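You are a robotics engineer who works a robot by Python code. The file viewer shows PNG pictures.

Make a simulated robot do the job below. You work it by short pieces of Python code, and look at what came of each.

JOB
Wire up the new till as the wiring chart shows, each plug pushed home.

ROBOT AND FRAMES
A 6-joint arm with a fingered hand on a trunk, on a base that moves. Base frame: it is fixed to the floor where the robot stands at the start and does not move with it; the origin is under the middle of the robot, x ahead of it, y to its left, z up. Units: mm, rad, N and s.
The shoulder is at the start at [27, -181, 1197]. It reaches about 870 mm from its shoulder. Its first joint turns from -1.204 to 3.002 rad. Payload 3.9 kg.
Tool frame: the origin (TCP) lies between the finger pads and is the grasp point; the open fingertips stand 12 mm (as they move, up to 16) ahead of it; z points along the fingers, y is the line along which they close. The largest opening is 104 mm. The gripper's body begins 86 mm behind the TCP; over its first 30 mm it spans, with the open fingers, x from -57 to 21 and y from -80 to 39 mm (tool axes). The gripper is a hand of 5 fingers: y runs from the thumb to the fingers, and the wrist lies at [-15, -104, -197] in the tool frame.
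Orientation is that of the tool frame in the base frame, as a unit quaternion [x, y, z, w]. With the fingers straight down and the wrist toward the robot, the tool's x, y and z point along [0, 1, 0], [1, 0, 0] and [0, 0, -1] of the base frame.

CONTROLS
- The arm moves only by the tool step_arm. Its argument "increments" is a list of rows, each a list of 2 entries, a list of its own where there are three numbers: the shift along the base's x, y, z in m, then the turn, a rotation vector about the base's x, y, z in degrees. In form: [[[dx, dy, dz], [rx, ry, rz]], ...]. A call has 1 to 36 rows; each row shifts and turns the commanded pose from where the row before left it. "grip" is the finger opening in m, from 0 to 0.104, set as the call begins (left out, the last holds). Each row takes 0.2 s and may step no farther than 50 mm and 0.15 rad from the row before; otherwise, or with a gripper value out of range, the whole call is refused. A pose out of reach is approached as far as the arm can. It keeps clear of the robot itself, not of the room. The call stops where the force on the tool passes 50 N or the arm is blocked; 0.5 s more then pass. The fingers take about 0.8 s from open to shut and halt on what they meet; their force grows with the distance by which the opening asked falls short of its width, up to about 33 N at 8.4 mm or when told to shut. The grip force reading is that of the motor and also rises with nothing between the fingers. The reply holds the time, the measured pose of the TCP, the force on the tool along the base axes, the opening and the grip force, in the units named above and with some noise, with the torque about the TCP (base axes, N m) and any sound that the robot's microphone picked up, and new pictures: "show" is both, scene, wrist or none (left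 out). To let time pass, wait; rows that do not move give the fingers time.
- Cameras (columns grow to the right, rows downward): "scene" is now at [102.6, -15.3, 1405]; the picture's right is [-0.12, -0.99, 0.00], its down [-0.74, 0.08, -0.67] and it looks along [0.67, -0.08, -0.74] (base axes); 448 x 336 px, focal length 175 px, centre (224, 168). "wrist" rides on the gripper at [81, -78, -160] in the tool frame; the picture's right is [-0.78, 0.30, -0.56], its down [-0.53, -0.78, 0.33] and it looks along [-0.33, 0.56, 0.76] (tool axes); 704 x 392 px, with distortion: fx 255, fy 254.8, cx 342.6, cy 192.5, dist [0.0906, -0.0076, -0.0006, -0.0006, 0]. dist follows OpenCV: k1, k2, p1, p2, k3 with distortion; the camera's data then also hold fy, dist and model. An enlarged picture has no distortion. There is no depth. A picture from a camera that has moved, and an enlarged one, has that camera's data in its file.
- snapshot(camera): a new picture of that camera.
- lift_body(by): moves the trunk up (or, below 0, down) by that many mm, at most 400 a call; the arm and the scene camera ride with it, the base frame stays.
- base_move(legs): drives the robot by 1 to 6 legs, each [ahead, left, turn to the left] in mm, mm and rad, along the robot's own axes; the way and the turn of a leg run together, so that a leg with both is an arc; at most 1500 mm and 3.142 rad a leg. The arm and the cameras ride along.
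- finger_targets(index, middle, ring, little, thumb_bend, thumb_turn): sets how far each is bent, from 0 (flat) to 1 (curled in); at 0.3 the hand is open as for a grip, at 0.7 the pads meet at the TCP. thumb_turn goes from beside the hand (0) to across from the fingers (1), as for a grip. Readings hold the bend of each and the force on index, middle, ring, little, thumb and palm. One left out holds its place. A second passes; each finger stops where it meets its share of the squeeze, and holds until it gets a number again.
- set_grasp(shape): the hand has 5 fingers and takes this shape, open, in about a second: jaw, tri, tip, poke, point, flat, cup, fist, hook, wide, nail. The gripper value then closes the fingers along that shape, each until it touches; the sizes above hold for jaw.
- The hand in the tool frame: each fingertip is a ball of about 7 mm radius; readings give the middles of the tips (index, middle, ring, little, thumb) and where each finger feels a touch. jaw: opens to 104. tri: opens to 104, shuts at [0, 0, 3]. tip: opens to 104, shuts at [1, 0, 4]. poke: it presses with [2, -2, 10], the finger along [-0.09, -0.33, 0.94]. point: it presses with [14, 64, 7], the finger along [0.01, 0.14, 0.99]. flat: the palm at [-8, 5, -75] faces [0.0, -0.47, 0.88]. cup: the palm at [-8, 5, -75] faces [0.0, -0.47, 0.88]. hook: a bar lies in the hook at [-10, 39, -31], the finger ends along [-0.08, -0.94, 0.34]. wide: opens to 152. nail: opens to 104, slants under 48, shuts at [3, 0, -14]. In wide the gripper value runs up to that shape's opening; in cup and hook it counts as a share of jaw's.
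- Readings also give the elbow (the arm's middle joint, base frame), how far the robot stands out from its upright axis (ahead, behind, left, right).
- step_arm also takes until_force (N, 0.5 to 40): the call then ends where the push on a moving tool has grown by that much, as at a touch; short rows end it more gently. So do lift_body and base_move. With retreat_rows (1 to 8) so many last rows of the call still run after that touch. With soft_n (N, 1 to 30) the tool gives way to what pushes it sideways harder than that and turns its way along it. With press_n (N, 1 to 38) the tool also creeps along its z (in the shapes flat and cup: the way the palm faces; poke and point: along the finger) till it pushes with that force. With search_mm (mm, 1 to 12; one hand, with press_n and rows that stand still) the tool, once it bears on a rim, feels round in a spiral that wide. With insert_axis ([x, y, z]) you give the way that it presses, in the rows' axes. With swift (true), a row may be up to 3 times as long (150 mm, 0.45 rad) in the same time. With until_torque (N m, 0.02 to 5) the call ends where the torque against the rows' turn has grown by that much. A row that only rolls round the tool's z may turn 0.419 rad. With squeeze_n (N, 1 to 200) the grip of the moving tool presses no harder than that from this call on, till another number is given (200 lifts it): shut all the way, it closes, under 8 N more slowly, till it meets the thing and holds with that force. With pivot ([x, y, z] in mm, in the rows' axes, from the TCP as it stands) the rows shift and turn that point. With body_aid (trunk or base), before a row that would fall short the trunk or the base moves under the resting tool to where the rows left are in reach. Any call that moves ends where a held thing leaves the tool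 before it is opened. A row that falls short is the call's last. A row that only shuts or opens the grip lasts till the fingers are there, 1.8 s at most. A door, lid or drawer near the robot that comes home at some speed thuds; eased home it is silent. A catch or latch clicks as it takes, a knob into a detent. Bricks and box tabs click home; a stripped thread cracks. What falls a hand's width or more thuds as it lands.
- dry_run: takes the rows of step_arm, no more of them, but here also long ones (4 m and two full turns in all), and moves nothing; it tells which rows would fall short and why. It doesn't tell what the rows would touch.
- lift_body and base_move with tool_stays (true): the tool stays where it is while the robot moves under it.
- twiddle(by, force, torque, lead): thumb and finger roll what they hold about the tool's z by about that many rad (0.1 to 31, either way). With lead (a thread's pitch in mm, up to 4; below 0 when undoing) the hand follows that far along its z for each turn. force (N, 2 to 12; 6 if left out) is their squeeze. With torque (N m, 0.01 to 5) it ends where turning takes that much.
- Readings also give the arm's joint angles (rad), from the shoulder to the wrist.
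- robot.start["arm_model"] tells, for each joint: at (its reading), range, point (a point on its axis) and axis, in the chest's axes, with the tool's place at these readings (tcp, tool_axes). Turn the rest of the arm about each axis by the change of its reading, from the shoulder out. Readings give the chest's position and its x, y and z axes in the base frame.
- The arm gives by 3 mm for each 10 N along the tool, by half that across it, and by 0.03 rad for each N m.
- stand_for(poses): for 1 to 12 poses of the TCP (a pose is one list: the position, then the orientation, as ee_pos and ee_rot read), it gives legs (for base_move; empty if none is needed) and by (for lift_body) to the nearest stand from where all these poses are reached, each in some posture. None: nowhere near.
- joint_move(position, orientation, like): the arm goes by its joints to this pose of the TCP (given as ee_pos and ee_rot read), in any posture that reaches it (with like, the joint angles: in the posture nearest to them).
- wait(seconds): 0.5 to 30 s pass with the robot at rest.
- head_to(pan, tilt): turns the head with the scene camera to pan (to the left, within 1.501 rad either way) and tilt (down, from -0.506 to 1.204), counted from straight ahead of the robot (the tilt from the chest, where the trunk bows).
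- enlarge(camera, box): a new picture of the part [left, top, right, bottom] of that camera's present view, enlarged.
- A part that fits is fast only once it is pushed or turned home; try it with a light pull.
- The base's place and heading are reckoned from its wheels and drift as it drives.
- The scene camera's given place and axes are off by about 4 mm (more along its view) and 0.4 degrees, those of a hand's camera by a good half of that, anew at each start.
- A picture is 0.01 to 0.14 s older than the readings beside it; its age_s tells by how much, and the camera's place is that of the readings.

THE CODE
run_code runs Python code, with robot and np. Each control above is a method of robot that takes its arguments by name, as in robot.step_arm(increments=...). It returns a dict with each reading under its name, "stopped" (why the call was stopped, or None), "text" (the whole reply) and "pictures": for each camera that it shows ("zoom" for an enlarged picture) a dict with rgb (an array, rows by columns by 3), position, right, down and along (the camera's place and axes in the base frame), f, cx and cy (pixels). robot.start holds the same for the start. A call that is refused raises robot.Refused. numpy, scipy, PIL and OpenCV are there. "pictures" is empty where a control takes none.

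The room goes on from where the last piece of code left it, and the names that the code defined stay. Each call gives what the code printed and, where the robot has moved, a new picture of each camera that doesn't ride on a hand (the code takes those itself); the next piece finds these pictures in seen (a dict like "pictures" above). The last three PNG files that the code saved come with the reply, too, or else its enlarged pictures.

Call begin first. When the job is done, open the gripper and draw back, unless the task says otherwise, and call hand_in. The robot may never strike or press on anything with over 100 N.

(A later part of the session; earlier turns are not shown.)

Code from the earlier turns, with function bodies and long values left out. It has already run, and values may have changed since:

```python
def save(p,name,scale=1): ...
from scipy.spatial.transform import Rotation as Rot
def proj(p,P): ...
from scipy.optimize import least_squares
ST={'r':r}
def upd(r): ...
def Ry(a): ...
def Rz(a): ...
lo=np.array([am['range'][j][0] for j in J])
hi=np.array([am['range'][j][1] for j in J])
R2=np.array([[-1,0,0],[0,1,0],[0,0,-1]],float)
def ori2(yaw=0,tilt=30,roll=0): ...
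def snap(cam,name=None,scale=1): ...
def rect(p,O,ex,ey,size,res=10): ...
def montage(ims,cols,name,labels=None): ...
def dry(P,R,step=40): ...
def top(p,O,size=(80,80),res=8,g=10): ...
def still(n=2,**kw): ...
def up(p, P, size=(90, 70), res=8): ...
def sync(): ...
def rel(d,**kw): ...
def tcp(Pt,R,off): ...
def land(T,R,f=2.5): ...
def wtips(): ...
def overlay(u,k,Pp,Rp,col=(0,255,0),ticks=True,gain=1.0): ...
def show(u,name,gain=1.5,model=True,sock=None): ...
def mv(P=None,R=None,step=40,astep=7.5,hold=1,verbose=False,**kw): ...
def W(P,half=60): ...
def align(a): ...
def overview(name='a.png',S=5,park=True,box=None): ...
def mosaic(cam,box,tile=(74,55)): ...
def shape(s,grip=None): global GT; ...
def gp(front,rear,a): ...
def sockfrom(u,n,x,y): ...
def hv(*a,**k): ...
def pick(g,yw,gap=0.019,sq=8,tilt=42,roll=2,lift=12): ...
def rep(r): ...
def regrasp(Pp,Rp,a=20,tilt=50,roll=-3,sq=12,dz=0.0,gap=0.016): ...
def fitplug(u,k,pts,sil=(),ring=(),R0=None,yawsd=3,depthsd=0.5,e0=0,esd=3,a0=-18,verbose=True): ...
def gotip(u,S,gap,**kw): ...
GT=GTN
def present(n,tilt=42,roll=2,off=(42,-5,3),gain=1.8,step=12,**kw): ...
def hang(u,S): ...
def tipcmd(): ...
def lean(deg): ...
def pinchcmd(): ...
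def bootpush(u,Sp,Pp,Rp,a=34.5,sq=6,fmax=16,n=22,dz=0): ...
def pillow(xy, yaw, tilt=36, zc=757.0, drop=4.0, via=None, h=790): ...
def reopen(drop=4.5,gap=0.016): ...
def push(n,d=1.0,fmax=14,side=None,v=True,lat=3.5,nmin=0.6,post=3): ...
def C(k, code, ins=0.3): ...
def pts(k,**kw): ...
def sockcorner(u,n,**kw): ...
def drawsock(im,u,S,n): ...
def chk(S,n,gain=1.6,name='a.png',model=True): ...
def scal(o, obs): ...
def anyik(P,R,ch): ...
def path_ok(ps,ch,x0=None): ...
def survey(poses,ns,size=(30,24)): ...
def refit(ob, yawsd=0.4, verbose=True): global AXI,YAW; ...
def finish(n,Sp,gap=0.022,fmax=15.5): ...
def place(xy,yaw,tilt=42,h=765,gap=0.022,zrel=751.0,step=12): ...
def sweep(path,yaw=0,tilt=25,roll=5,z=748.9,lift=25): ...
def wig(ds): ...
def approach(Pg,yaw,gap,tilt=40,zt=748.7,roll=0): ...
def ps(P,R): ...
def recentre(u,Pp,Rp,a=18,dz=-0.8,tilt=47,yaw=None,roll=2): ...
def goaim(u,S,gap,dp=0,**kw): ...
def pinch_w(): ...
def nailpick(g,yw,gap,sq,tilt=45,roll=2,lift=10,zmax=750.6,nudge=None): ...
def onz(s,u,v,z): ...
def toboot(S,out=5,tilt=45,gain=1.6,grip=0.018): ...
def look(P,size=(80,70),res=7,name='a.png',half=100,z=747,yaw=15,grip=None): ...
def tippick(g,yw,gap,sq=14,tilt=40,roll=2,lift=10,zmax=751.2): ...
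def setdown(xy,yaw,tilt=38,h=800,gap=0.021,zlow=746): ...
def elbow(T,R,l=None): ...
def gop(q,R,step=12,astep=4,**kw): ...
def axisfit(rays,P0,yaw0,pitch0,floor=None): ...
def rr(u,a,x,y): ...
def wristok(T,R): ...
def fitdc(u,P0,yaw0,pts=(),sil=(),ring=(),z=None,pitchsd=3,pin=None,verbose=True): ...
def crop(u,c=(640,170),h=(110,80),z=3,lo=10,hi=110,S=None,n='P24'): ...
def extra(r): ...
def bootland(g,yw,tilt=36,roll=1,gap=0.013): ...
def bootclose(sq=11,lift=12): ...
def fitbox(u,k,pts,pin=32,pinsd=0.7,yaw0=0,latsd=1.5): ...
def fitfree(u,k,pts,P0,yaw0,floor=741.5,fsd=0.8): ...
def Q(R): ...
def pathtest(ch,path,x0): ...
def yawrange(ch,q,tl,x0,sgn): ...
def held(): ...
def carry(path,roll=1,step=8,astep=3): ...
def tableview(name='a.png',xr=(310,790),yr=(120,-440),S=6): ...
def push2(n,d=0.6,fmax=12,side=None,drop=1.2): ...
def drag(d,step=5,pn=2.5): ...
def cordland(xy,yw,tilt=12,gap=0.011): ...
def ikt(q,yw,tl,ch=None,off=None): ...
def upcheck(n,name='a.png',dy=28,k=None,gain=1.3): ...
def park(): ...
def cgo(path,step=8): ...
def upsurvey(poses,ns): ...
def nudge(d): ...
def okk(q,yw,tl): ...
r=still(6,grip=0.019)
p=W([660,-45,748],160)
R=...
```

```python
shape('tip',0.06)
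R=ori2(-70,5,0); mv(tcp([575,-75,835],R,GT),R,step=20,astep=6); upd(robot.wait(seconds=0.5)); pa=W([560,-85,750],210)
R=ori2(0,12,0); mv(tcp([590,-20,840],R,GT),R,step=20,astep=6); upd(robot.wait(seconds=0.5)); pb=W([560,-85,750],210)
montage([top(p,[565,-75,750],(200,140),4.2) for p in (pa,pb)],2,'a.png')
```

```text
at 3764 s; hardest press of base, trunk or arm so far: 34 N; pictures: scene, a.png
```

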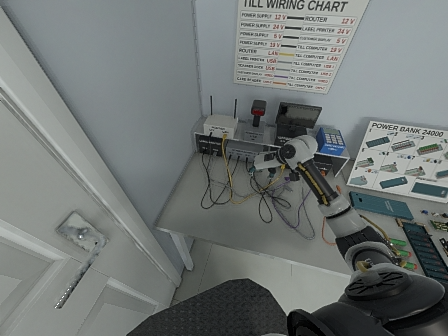

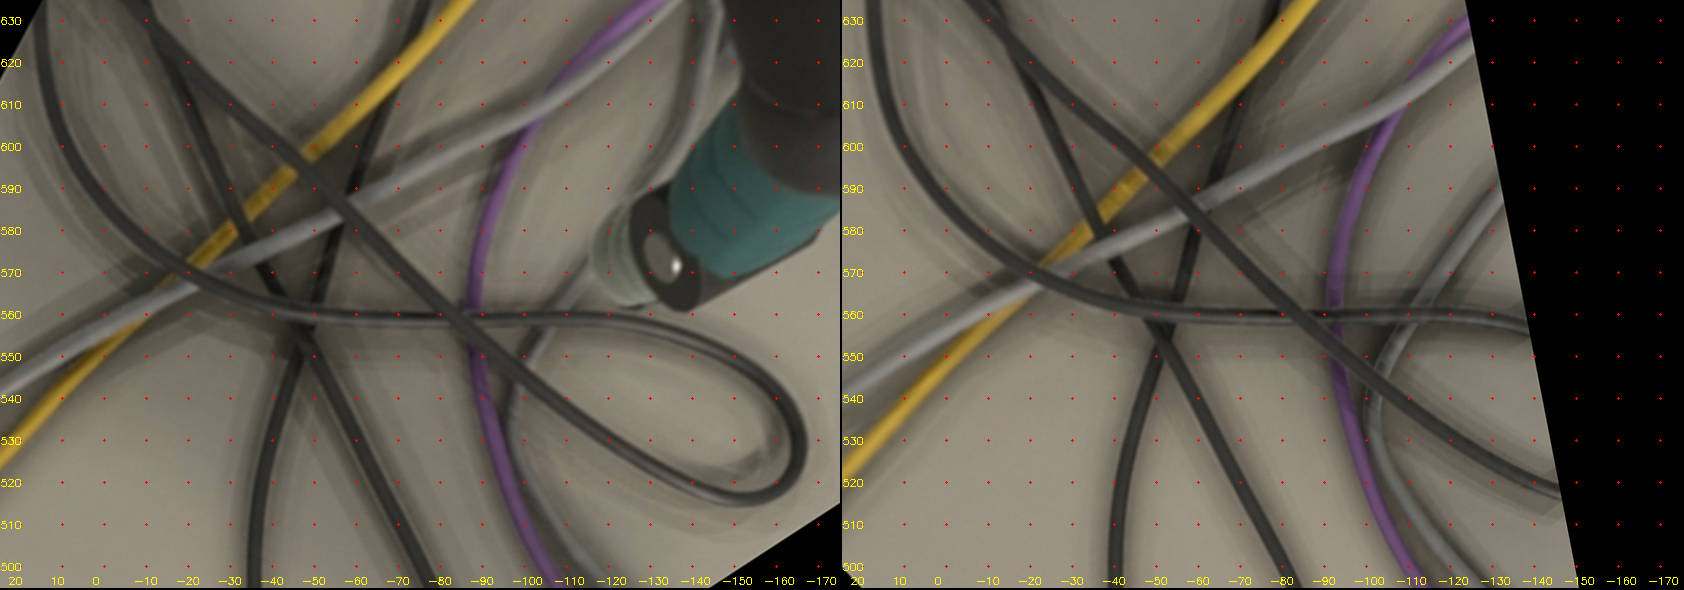

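```python
R=ori2(32,14,2); T=tcp([593,5,751.5],R,GT); mv(T+[0,0,45],R,step=20,grip=0.013); mv(T+[0,0,12],R,step=8); r=mv(T,R,step=3,until_force=2.5); rep(r); u0=hv(size=(90,70),res=6)
r=still(6,grip=0.0,squeeze_n=5); rep(r); r=rel([0,0,12],step=4); u1=hv(size=(90,70),res=6)
montage([show(x,None,model=False,gain=1.3) for x in (u0,u1)],2,'a.png')
```

```text
pos [590.1, 5.3, 753.9] F [0.5, -0.3, -0.7] gap 14.7 ff [0.0, 0.0, 0.0, 0.0, 0.0] mid [591.15   4.38 750.4 ]  
pos [590.1, 5.2, 754.0] F [0.16, -0.03, -0.14] gap 0.1 ff [0.0, 0.1, 0.0, 0.1, 0.0] mid [590.7    4.33 749.85]
at 3773 s; hardest press of base, trunk or arm so far: 34 N; pictures: scene, a.png
```

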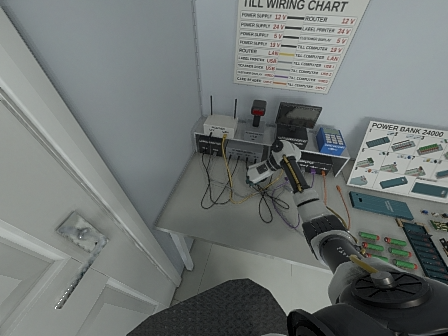

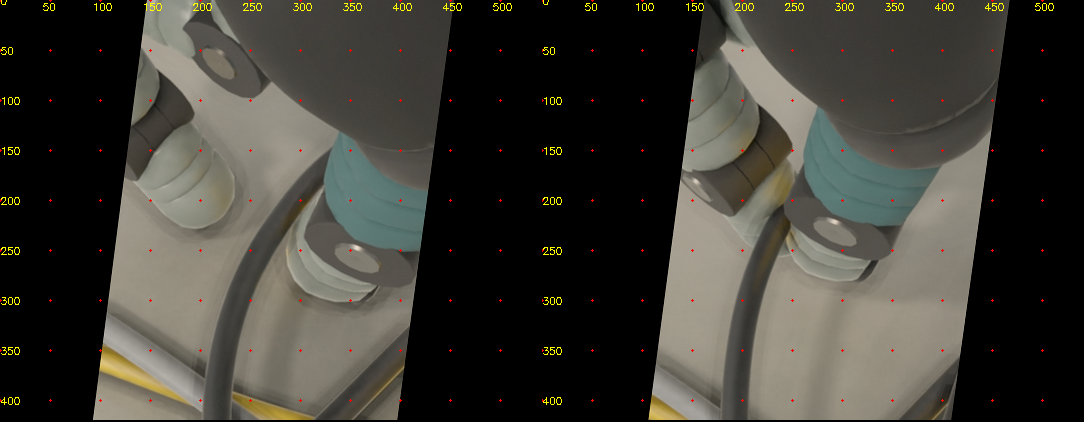

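```python
cgo([([580,-20,785],25,14),([545,-62,785],12,14)],step=6)
o=tableview('a.png',xr=(420,790),yr=(150,-250),S=6); s=snap('wrist'); save(s,'b.png')
```

```text
[580, -20, 785] [0.0, -0.2, 0.3] 
[545, -62, 785] [0.1, 0.1, 0.1]
at 3777 s; hardest press of base, trunk or arm so far: 34 N; pictures: scene, a.png, b.png
```

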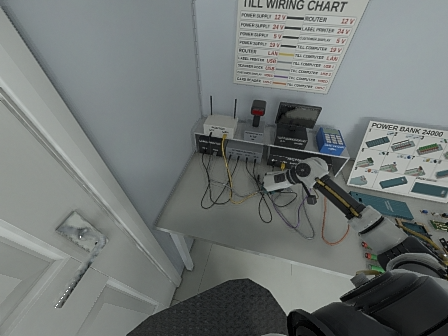

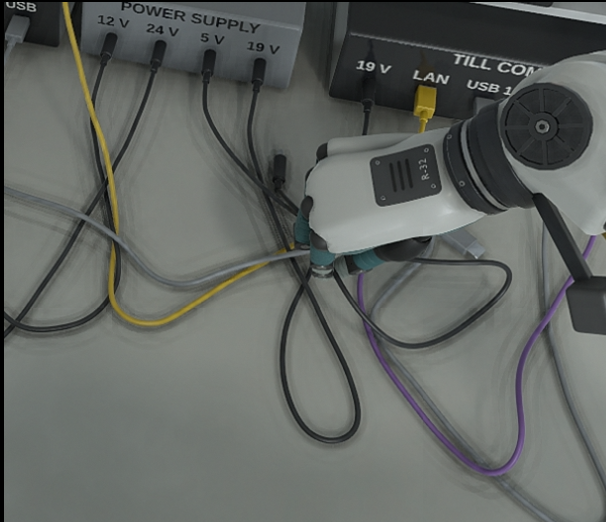

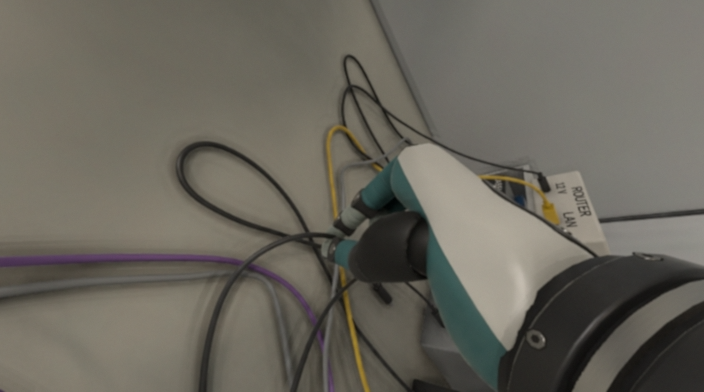

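```python
cgo([([555,-82,775],8,14),([556,-82,763],8,14)],step=5)
r=still(6,grip=0.016); rel([0,0,25],step=6)
shape('nail',0.05)
R=ori2(5,25,1); mv(tcp([650,-10,830],R,GT),R,step=15); upd(robot.wait(seconds=0.5)); p=W([650,-35,748],150); save(dict(rgb=top(p,[645,-35,747],(130,130),6)),'a.png')
```

```text
[555, -82, 775] [0.4, -0.2, 0.6] 
[556, -82, 763] [-0.4, -1.2, 0.8]
at 3789 s; hardest press of base, trunk or arm so far: 34 N; pictures: scene, a.png
```

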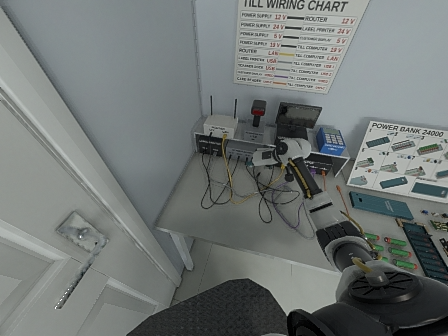

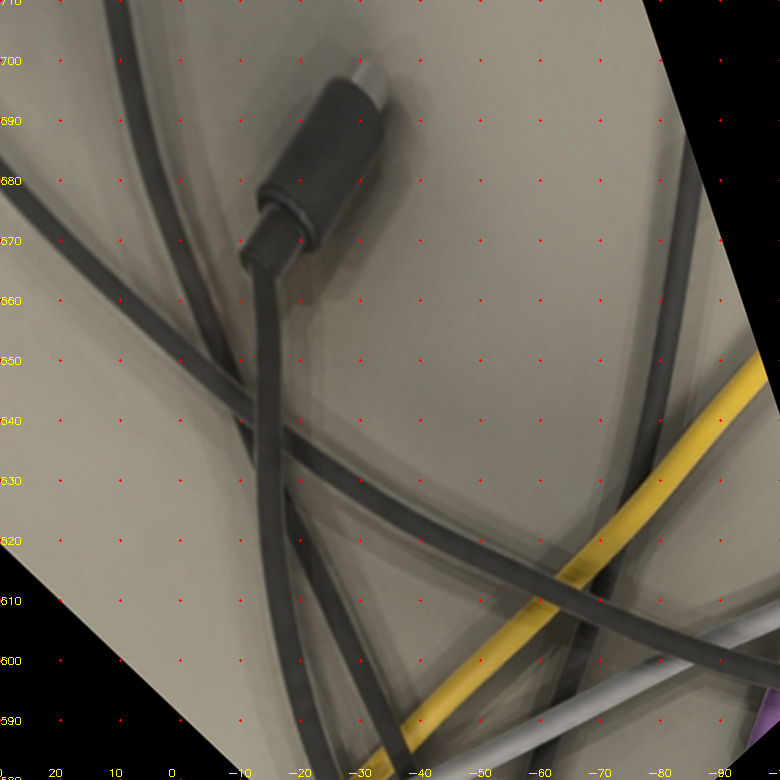

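```python
pA=p
R=ori2(-25,18,1); print(dry(tcp([668,-20,780],R,GT),R)); mv(tcp([668,-20,785],R,GT),R,step=12,grip=0.034)
u=hv('a.png',at=np.array([680,-24,752.]),size=(70,50),res=13)
uA=up(pA,np.array([680,-24,752.]),(70,50),13); save(dict(rgb=overlay(uA,None,0,0,gain=1.5)),'b.png')
```

```text
every row is in reach
at 3791 s; hardest press of base, trunk or arm so far: 34 N; pictures: scene, a.png, b.png
```

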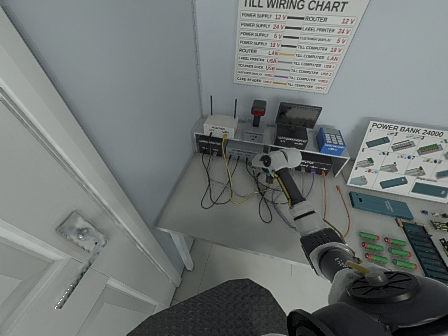

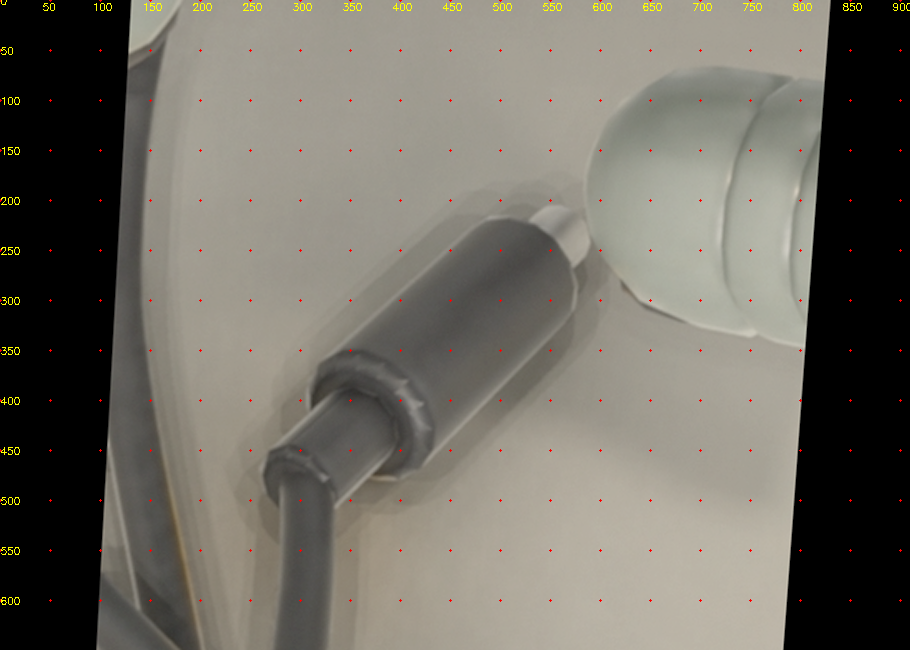

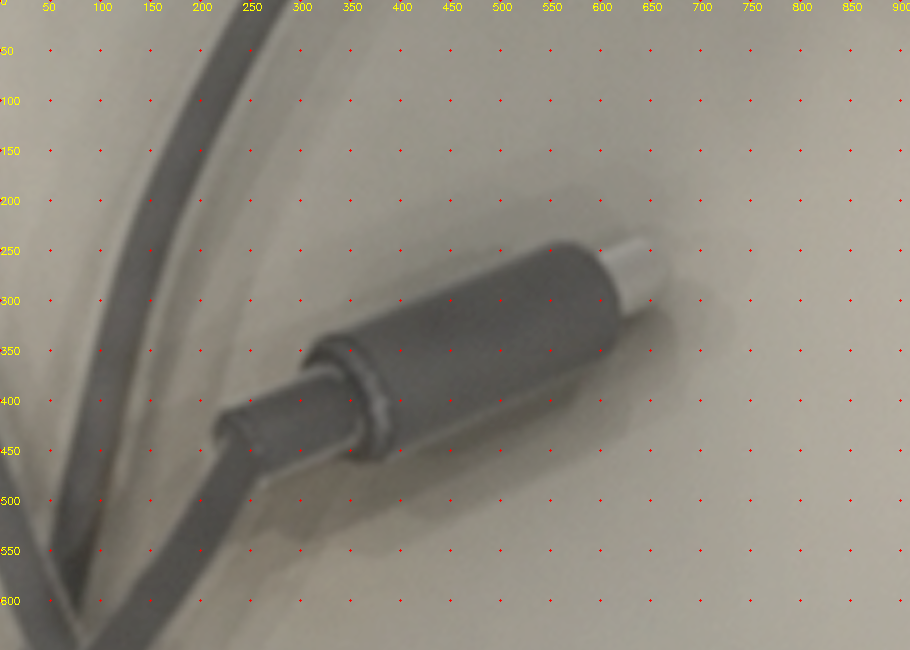

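```python
def fit2(views,P0,yaw0):
    def get(v): return v[:3],Rz(v[3])@Ry(-v[4])
    def f(v):
        Pp,Rp=get(v); e=[]
        for uu,ps in views:
            sc=uu['f']/np.linalg.norm(P0-uu['position'])
            for a,x,y in ps: e+=list((proj(uu,Pp+Rp[:,0]*a)[0]-[x,y])/sc/0.4)
        return np.array(e)
    s=least_squares(f,np.r_[P0,yaw0,0]); print(s.x.round(1),s.fun.round(1)); return get(s.x)
Pp,Rp=fit2([(u,[(-36,301,484),(-26,370,415),(0,518,277),(8.7,562,235)]),(uA,[(-36,245,447),(-26,345,399),(0,577,300),(8.7,643,273)])],np.array([692,-28,747.]),-30)
print(Pp-Rp[:,0]*31)
Pp1,Rp1=fitdc(u,Pp,-30,pts=[(-36,301,484,.4),(-26,370,415,.4),(0,518,277,.4),(8.7,562,235,.4)],z=(Pp-Rp[:,0]*13)[2]-Pp[2]+746.8,pitchsd=30); print(Pp1-Rp1[:,0]*31)
show(u,'a.png')
```

```text
[695.4 -27.4 742.8 -20.6 -13.9] [ 0.9  0.1  0.   1.5 -0.2  0.8 -0.2  0.8 -0.3 -1.3 -0.5 -0.2 -0.1 -0.5  1.1 -1.3]
[667.19 -16.85 750.18]
front [691.7 -27.8 746.7 -20.4 -14.4] pinch in plug [-32.9  -0.7  32.2] res [ 0.3 -0.6 -0.4  0.8  0.  -0.1  0.1 -0.1  0.  -0.5]
[663.56 -17.33 754.39]
at 3791 s; hardest press of base, trunk or arm so far: 34 N; pictures: a.png
```

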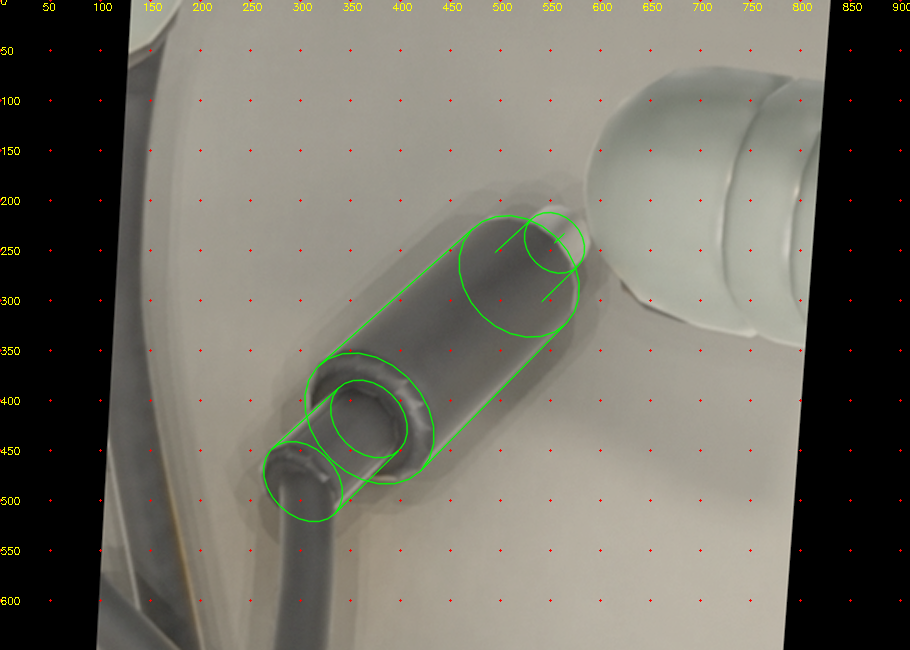

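```python
Pp,Rp=Pp1,Rp1
g=Pp-Rp[:,0]*31.8+Rp[:,2]*2.8; R=ori2(-20.5,20,1); P,Rm=u['tool']; dP=u['cmd'][0]-P
mv(tcp(g+[0,0,14],R,GT)+dP,R,step=5,grip=0.013); r=mv(tcp(g,R,GT)+dP,R,step=2,until_force=2.0); rep(r); print(g)
u=hv(); show(u,'a.png',model=False,gain=1.5)
```

```text
pos [672.6, -19.7, 741.8] F [1.0, 0.0, 0.0] gap 13.6 ff [0.0, 0.1, 0.0, 0.0, 0.1] mid [665.97 -17.43 755.01]  
[663.49 -17.3  757.3 ]
at 3795 s; hardest press of base, trunk or arm so far: 34 N; pictures: scene, a.png
```

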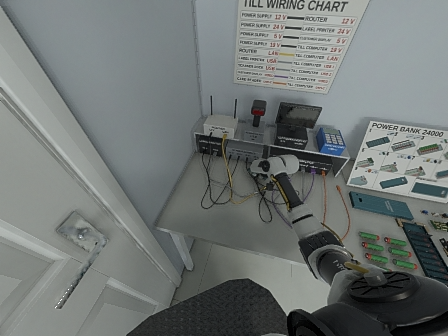

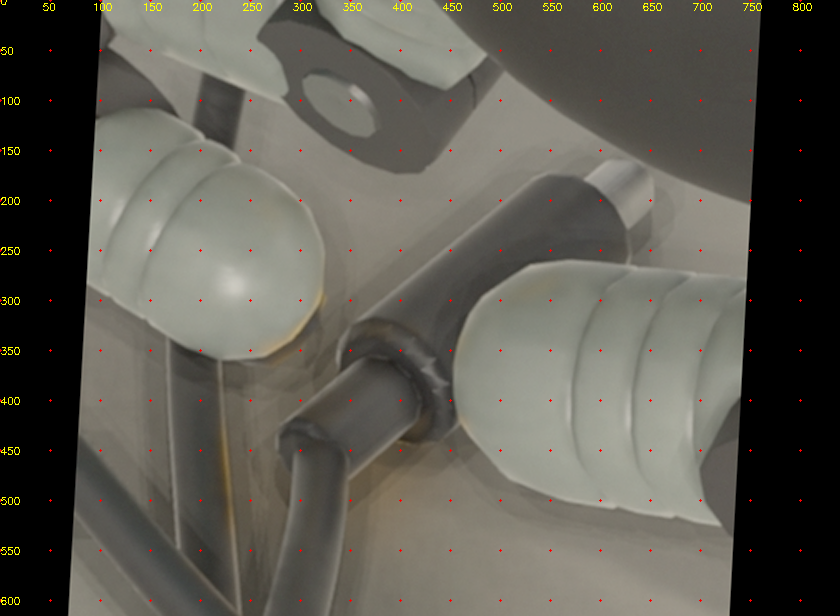

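```python
Pp,Rp=fitdc(u,np.array([692,-28,747.]),-20,pts=[(-36,316,463,.4),(-26,395,383,.4),(0,568,238,.5),(8.7,622,192,.4)],z=748.3,pitchsd=30)
print(wtips())
```

```text
front [689.2 -27.  747.3 -20.1  -4.5] pinch in plug [-26.4   0.8   7.4] res [ 0.1 -1.  -0.2  1.4  0.2 -0.2 -0.1 -0.2  0.  -0.1]
(array([670.61,  -3.47, 754.51]), array([661.34, -30.99, 755.9 ]))
at 3795 s; hardest press of base, trunk or arm so far: 34 N; pictures: none, as the robot has not moved
```

```python
g=(Pp-Rp[:,0]*14)[:2]; print(g)
r=still(3,grip=0.016); R=ori2(-18,20,3)
r=mv(tcp([*g,755],R,GT)+dP,R,step=3); T=tcp([*g,749.5],R,GT)+dP; land(T,R)
r=still(5,press_n=3,insert_axis=[0,0,-1]); rep(r); u0=hv(size=(80,50),res=10)
r=still(7,grip=0.0,squeeze_n=8,press_n=3,insert_axis=[0,0,-1]); rep(r); sync(); r=rel([0,0,10],step=4); rep(r); u1=hv(size=(80,50),res=10)
montage([show(x,None,model=False,gain=1.5) for x in (u0,u1)],2,'a.png')
```

```text
[676.05 -22.17]
landed [-0.24 -0.32 -0.4 ] tips [682.26  -5.92 748.43] [672.53 -37.01 750.49]
pos [683.8, -23.3, 736.3] F [0.8, -0.12, 2.73] gap 16.5 ff [0.0, 0.1, 0.0, 0.0, 3.2] mid [676.25 -21.86 748.91] touch: [-, -, -, -, [6.4, -17.7, -8.1]] 
pos [683.7, -23.0, 736.5] F [0.49, 0.73, 2.78] gap 5.9 ff [9.2, 0.0, 0.1, 0.0, 7.1] mid [676.47 -22.3  748.31] touch: [[2.0, 4.2, -8.9], -, -, -, [1.2, -5.7, -11.5]] 
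pos [682.9, -23.9, 744.8] F [0.6, 0.8, 0.4] gap 5.3 ff [3.6, 0.0, 0.0, 0.1, 3.8] mid [674.95 -23.77 756.75] touch: [[2.7, 4.0, -10.3], -, -, -, [3.1, -7.1, -11.9]]
at 3804 s; hardest press of base, trunk or arm so far: 34 N; pictures: scene, a.png
```

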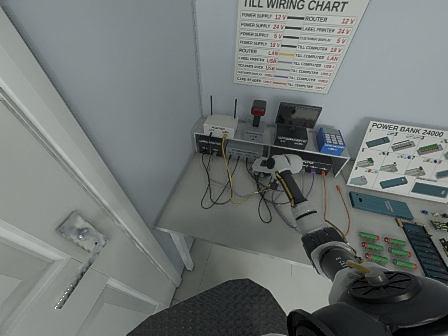

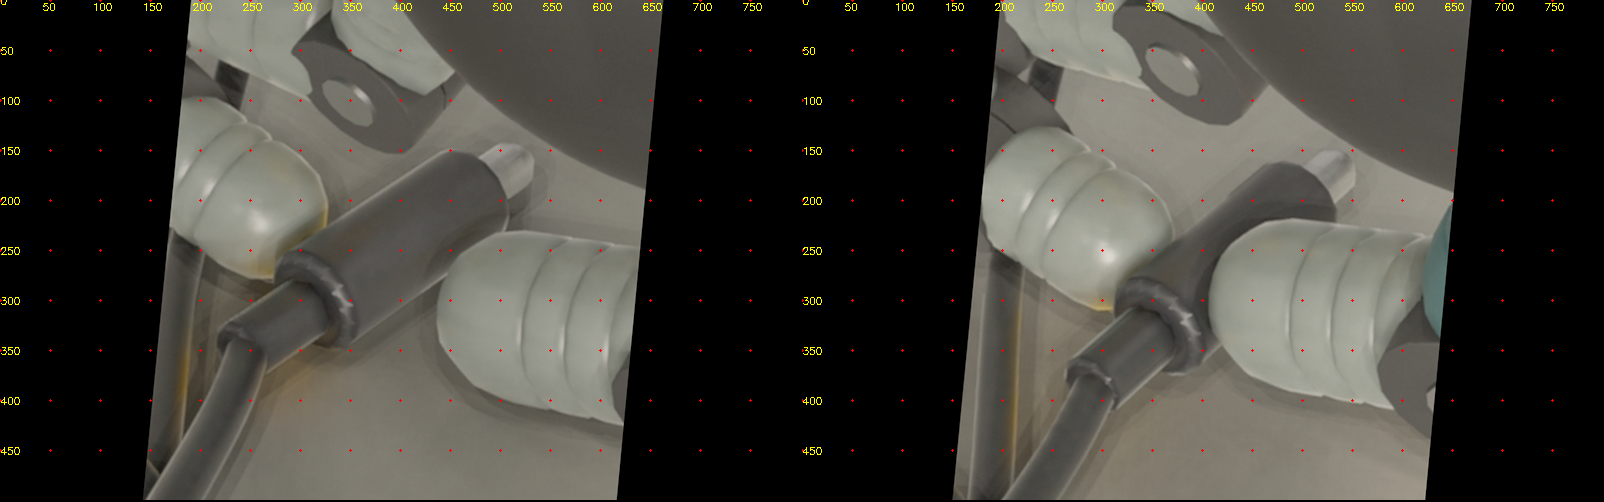

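```python
R=ori2(-8,20,1); r=mv(tcp([692,-42,757],R,GT),R,step=4,astep=3,until_force=3); rep(r)
r=mv(tcp([692,-42,747],R,GT),R,step=2,until_force=2.0); rep(r); upd(robot.wait(seconds=2))
r=still(6,grip=0.014); rep(r); u0=hv(); rel([0,0,2.5],step=1.3)
R=ori2(-8,34,1); r=mv(tcp([680,-40.5,752.5],R,GT),R,step=2,astep=2,until_force=3); rep(r)
r=still(6,press_n=3,insert_axis=[0,0,-1]); rep(r); sync(); u=hv()
montage([show(x,None,model=False,gain=1.5) for x in (u0,u)],2,'a.png')
```

```text
pos [699.7, -42.2, 741.8] F [0.1, 0.3, 0.1] gap 5.3 ff [3.7, 0.0, 0.1, 0.0, 3.9] mid [691.99 -42.92 753.89] touch: [[3.0, 2.6, -11.0], -, -, -, [1.5, -7.3, -11.4]] 
pos [699.7, -43.1, 736.2] F [-0.2, 0.1, 0.5] gap 5.4 ff [5.1, 0.0, 0.1, 0.0, 4.8] mid [692.02 -43.86 748.31] touch: [[3.0, 2.9, -9.6], -, -, -, [1.2, -7.1, -10.1]] ["stopped in row 5: the force on the tool changed by as much as was asked; the commanded pose now lies on the row's line, as far along as the tool got"]
pos [699.8, -43.3, 736.0] F [0.05, 0.05, 0.36] gap 14.4 ff [0.0, 0.0, 0.0, 0.1, 0.0] mid [692.72 -42.17 748.09]  
pos [689.8, -41.7, 742.8] F [0.5, -0.1, -0.1] gap 14.4 ff [0.0, 0.2, 0.0, 0.1, 0.0] mid [680.01 -40.14 752.76]  
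pos [689.6, -41.3, 737.8] F [-0.01, 0.06, 1.2] gap 14.7 ff [1.0, 0.0, 0.0, 0.0, 1.6] mid [679.75 -39.78 748.03] touch: [[6.9, 10.1, -7.4], -, -, -, [8.4, -10.0, -8.0]]
at 3817 s; hardest press of base, trunk or arm so far: 34 N; pictures: scene, a.png
```

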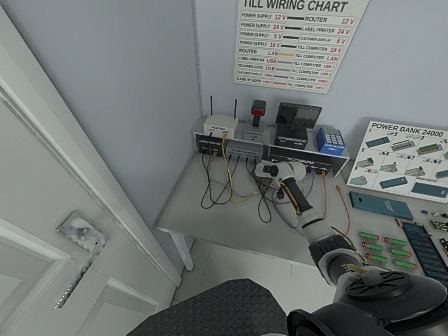

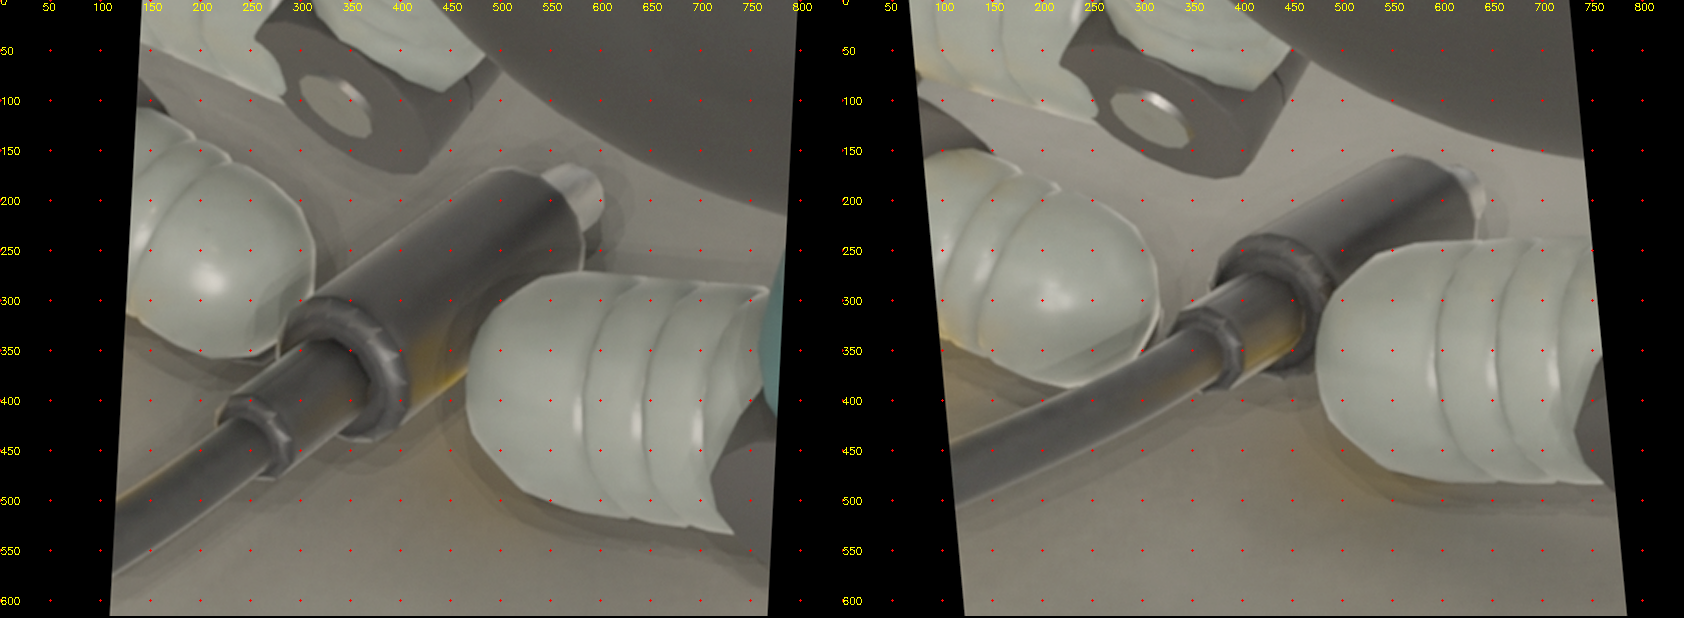

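```python
u3,u4=bootclose(sq=10,lift=12)
```

```text
pos [688.3, -40.2, 737.6] F [0.14, 0.84, 2.84] gap 3.2 ff [11.3, 0.0, 0.1, 0.0, 6.4] mid [676.31 -41.05 748.71] touch: [[5.2, 3.3, -13.1], -, -, -, [1.8, -4.6, -17.2]] 
pos [688.4, -41.4, 747.6] F [-0.2, -0.3, -0.3] gap 1.6 ff [3.3, 0.0, 0.0, 0.0, 3.3] mid [677.95 -42.   757.62] touch: [[2.0, 2.0, -15.0], -, -, -, [2.0, -4.0, -16.1]]
at 3821 s; hardest press of base, trunk or arm so far: 34 N; pictures: scene, a.png
```

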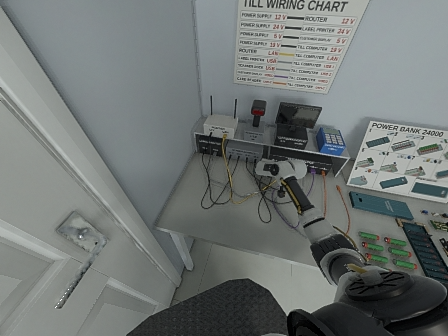

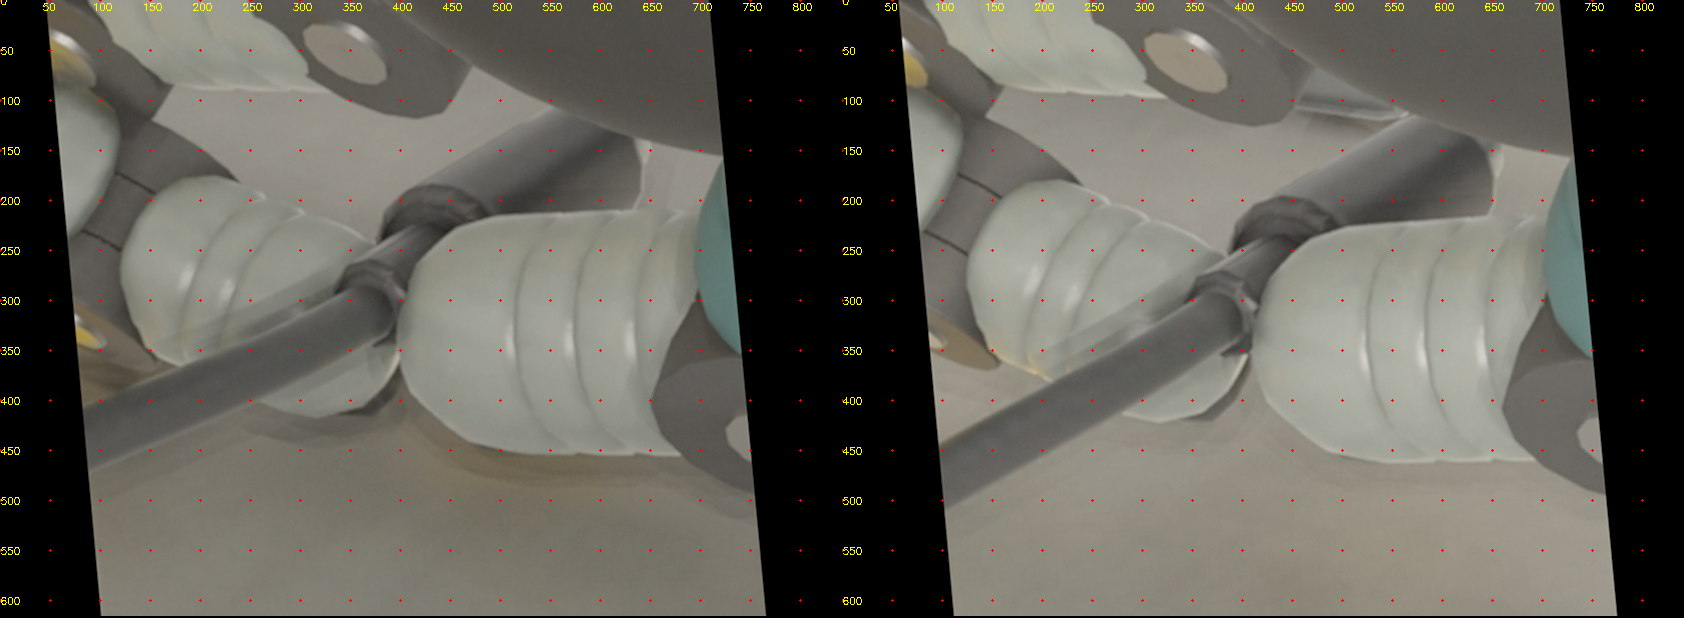

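```python
r=rel([0,0,-14],step=2,until_force=2.0); r=still(6,grip=0.013); sync(); u0=hv(); rep(r)
rel([0,0,2.0],step=1); u=hv(); rep(ST['r'])
montage([show(x,None,model=False,gain=1.5) for x in (u0,u)],2,'a.png')
```

```text
pos [690.3, -41.8, 738.8] F [0.31, 0.06, 0.47] gap 14.3 ff [0.0, 0.0, 0.0, 0.0, 0.3] mid [680.27 -40.69 748.67] touch: [-, -, -, -, [8.2, -10.3, -8.2]] 
pos [689.4, -41.3, 740.7] F [0.27, -0.16, -0.17] gap 14.1 ff [0.0, 0.0, 0.0, 0.0, 0.0] mid [678.99 -40.8  750.9 ]
at 3827 s; hardest press of base, trunk or arm so far: 34 N; pictures: scene, a.png
```

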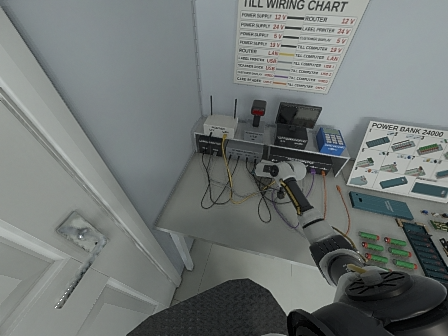

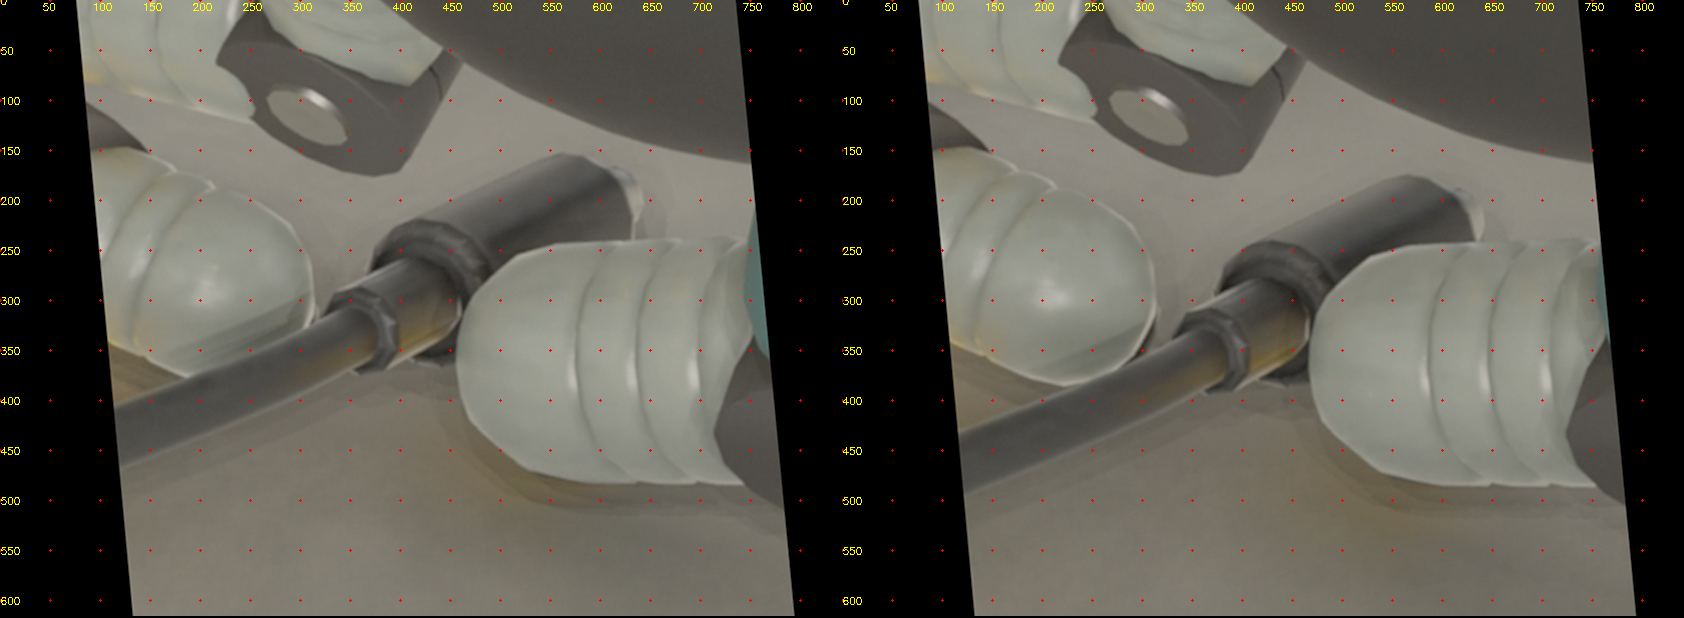

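```python
def hvt(**k):
    u=hv(**k); P,R=u['tool']; c=P+R@GT+R@ori2(0,40).T@[4,0,0]; p=u['src']; zu=R@ori2(0,34,1).T@[0,0,1]
    d=c-p['position']; D=np.linalg.norm(d); d/=D; ex=np.cross(d,zu); ex/=np.linalg.norm(ex); ey=np.cross(d,ex)
    u.update(rgb=rect(p,c,ex,ey,(60,44),14),right=ex,down=ey); return u
def fitfront(u,ps,zf,P0,yaw0,flat=False):
    sc=u['f']/np.linalg.norm(P0-u['position'])
    def get(v): return v[:3],Rz(v[3])@Ry(-v[4])
    def f(v):
        Pp,Rp=get(v); e=[]
        for a,x,y in ps: e+=list((proj(u,Pp+Rp[:,0]*a)[0]-[x,y])/sc/0.4)
        return np.array(e+[(Pp[2]-zf)/0.1,v[4]/(0.2 if flat else 30)])
    s=least_squares(f,np.r_[P0,yaw0,0]); print(s.x.round(1),s.fun.round(1)); return get(s.x)
Pr,Rr=fitfront(u0,[(-36,372,385),(-26,432,324),(0,565,214)],746.3,np.array([712,-45,746.]),-8,flat=True)
Pc,Rc=fitfront(u0,[(-36,360,329),(-26,432,288),(0,573,216)],746.3,np.array([712,-45,746.]),-8)
P,R=u0['tool']; REF=(R.T@(Pr-P),R.T@Rr)
Rn=Rc@REF[1].T; Tn=Pc-Rn@REF[0]; print(Tn+Rn@GT,Rot.from_matrix(Rn@R2.T).as_euler('ZXY',degrees=True))
P,R=u['tool']; r=mv(Tn+u['cmd'][0]-P,u['cmd'][1]@R.T@Rn,step=1.5,astep=2); rep(r); u=hvt(); show(u,'a.png',model=False)
```

```text
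[710.4 -44.7 746.3  -5.   -0.1] [-0.2  0.2 -0.1  1.2  0.3 -1.9 -0.1 -0.4]
[708.6 -45.9 746.3  -7.1  -8.2] [ 0.5 -0.5 -0.7  0.8  0.2 -0.2  0.  -0.3]
[678.53 -41.47 753.3 ] [-10.2    0.23 -25.78]
pos [687.6, -42.1, 740.5] F [0.4, -0.4, 0.5] gap 14.1 ff [0.1, 0.0, 0.0, 0.0, 0.1] mid [678.75 -41.48 752.07]
at 3829 s; hardest press of base, trunk or arm so far: 34 N; pictures: scene, a.png
```

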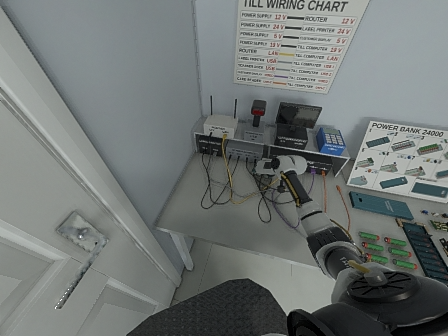

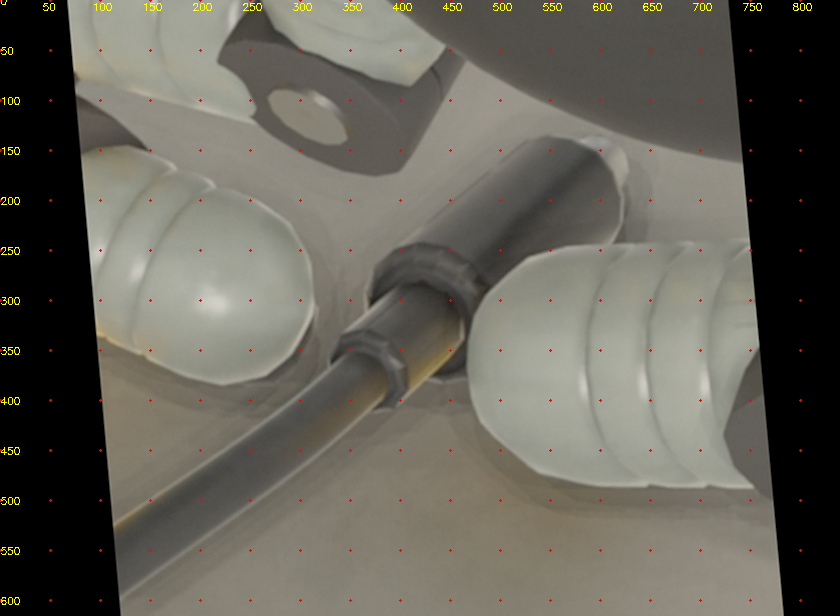

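```python
rel([0,0,1.5],step=0.8); u0=hvt(); rep(ST['r'])
r=still(7,grip=0.0,squeeze_n=10); rep(r); u1=hvt(wait=0)
r=rel([0,0,8],step=3); rep(r); u2=hvt()
montage([show(x,None,model=False)[60:560,200:720] for x in (u0,u1,u2)],3,'a.png')
```

```text
pos [687.7, -41.2, 741.0] F [0.43, -0.26, 0.16] gap 14.1 ff [0.1, 0.0, 0.0, 0.0, 0.0] mid [678.85 -40.58 752.57]  
pos [687.7, -41.2, 741.1] F [-0.09, 0.08, 0.09] gap 2.0 ff [3.0, 0.0, 0.0, 0.1, 2.9] mid [678.08 -42.42 751.94] touch: [[1.6, 1.1, -9.5], -, -, -, [1.6, -4.8, -8.3]] 
pos [687.1, -41.4, 750.5] F [0.6, 0.1, 0.3] gap 1.9 ff [2.8, 0.1, 0.0, 0.1, 2.9] mid [677.72 -42.51 761.12] touch: [[1.4, 1.9, -9.5], -, -, -, [1.1, -5.0, -10.0]]
at 3834 s; hardest press of base, trunk or arm so far: 34 N; pictures: scene, a.png
```

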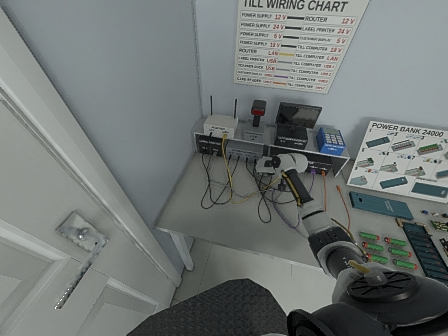

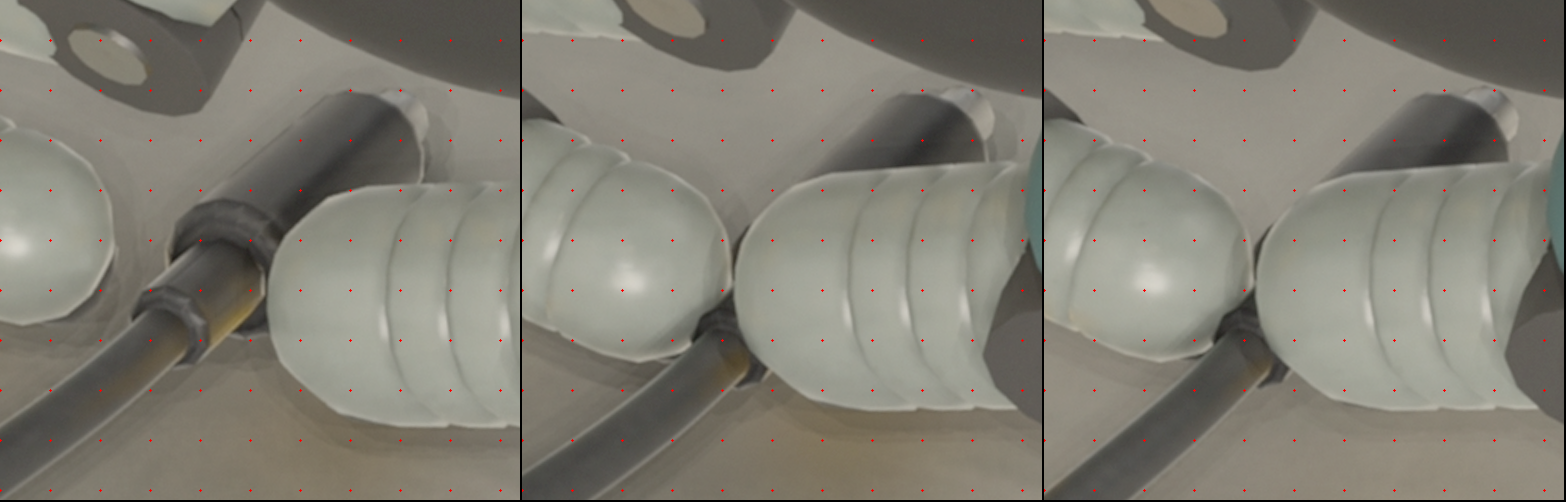

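```python
ok=carry([([672,-52,805],-6,32)],step=10,astep=3); ua=hvt(); ub=hvt(wait=3); rep(ST['r'])
montage([show(x,None,model=False)[60:560,200:720] for x in (u2,ua,ub)],3,'a.png')
```

```text
[672, -52, 805] -6 gap 1.9 2.8 2.9 [-0.1, -0.2, 0.5] 
pos [683.4, -51.0, 794.4] F [-0.05, 0.1, -0.21] gap 0.9 ff [2.9, 0.0, 0.0, 0.1, 3.1] mid [672.58 -52.87 804.49] touch: [[3.1, 0.3, -8.4], -, -, -, [4.1, -6.8, -7.9]]
at 3839 s; hardest press of base, trunk or arm so far: 34 N; pictures: scene, a.png
```

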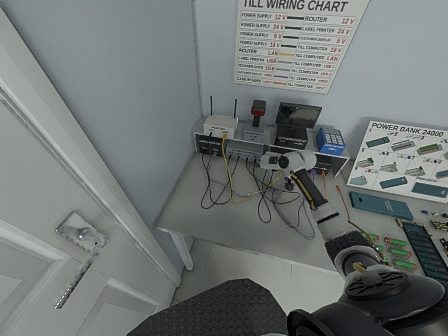

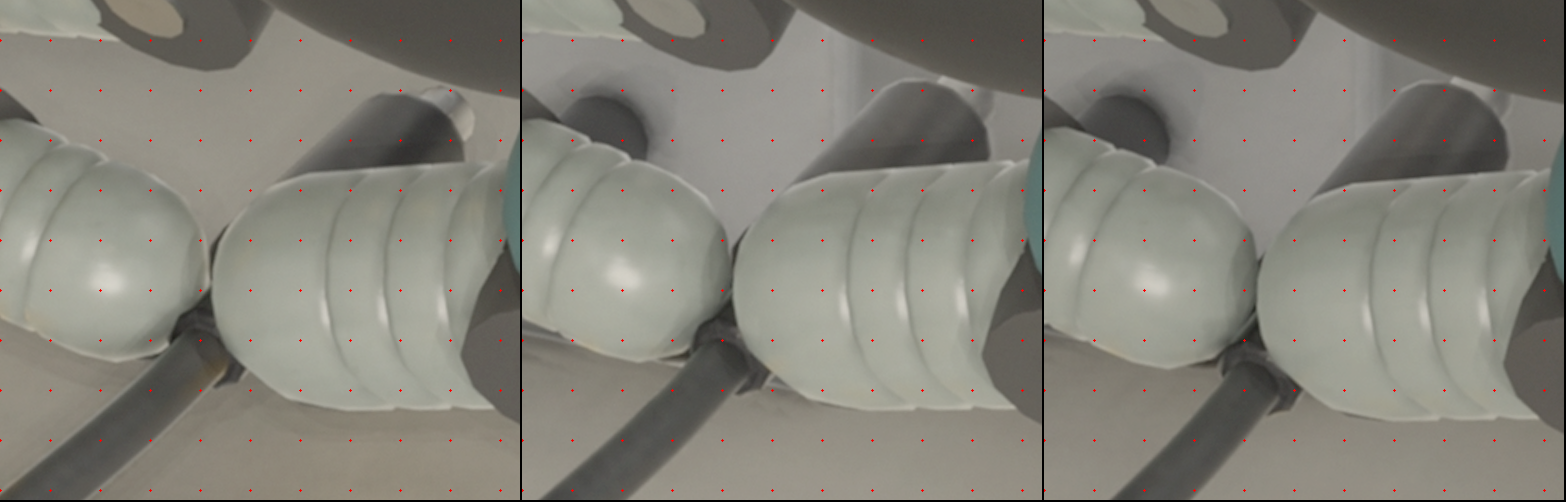

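```python
R=ori2(-6,32,1); r=mv(tcp([688,-42,762],R,GT),R,step=12); r=mv(tcp([688,-42,746],R,GT),R,step=2.5,until_force=2.5); rep(r); upd(robot.wait(seconds=2))
r=still(6,grip=0.0135); sync(); R=ori2(-6,34,1); G=pinchcmd(); mv(tcp(G+[0,0,1.5],R,GT),R,step=1,astep=2)
r=still(6,press_n=3,insert_axis=[0,0,-1]); rep(r); sync(); u=hvt(); show(u,'a.png',model=False)
```

```text
pos [697.8, -42.6, 742.4] F [-0.7, 0.2, 0.9] gap 0.0 ff [4.4, 0.0, 0.1, 0.1, 4.6] mid [687.09 -44.33 752.61] touch: [[5.0, 1.2, -7.1], -, -, -, [5.0, -5.9, -6.8]] ["stopped in row 6: the force on the tool changed by as much as was asked; the commanded pose now lies on the row's line, as far along as the tool got"]
pos [697.6, -42.0, 738.7] F [-0.08, 0.04, 0.62] gap 14.4 ff [1.1, 0.0, 0.1, 0.0, 1.5] mid [687.3  -40.72 749.39] touch: [[7.2, 10.9, -7.1], -, -, -, [8.2, -8.5, -8.5]]
at 3849 s; hardest press of base, trunk or arm so far: 34 N; pictures: scene, a.png
```

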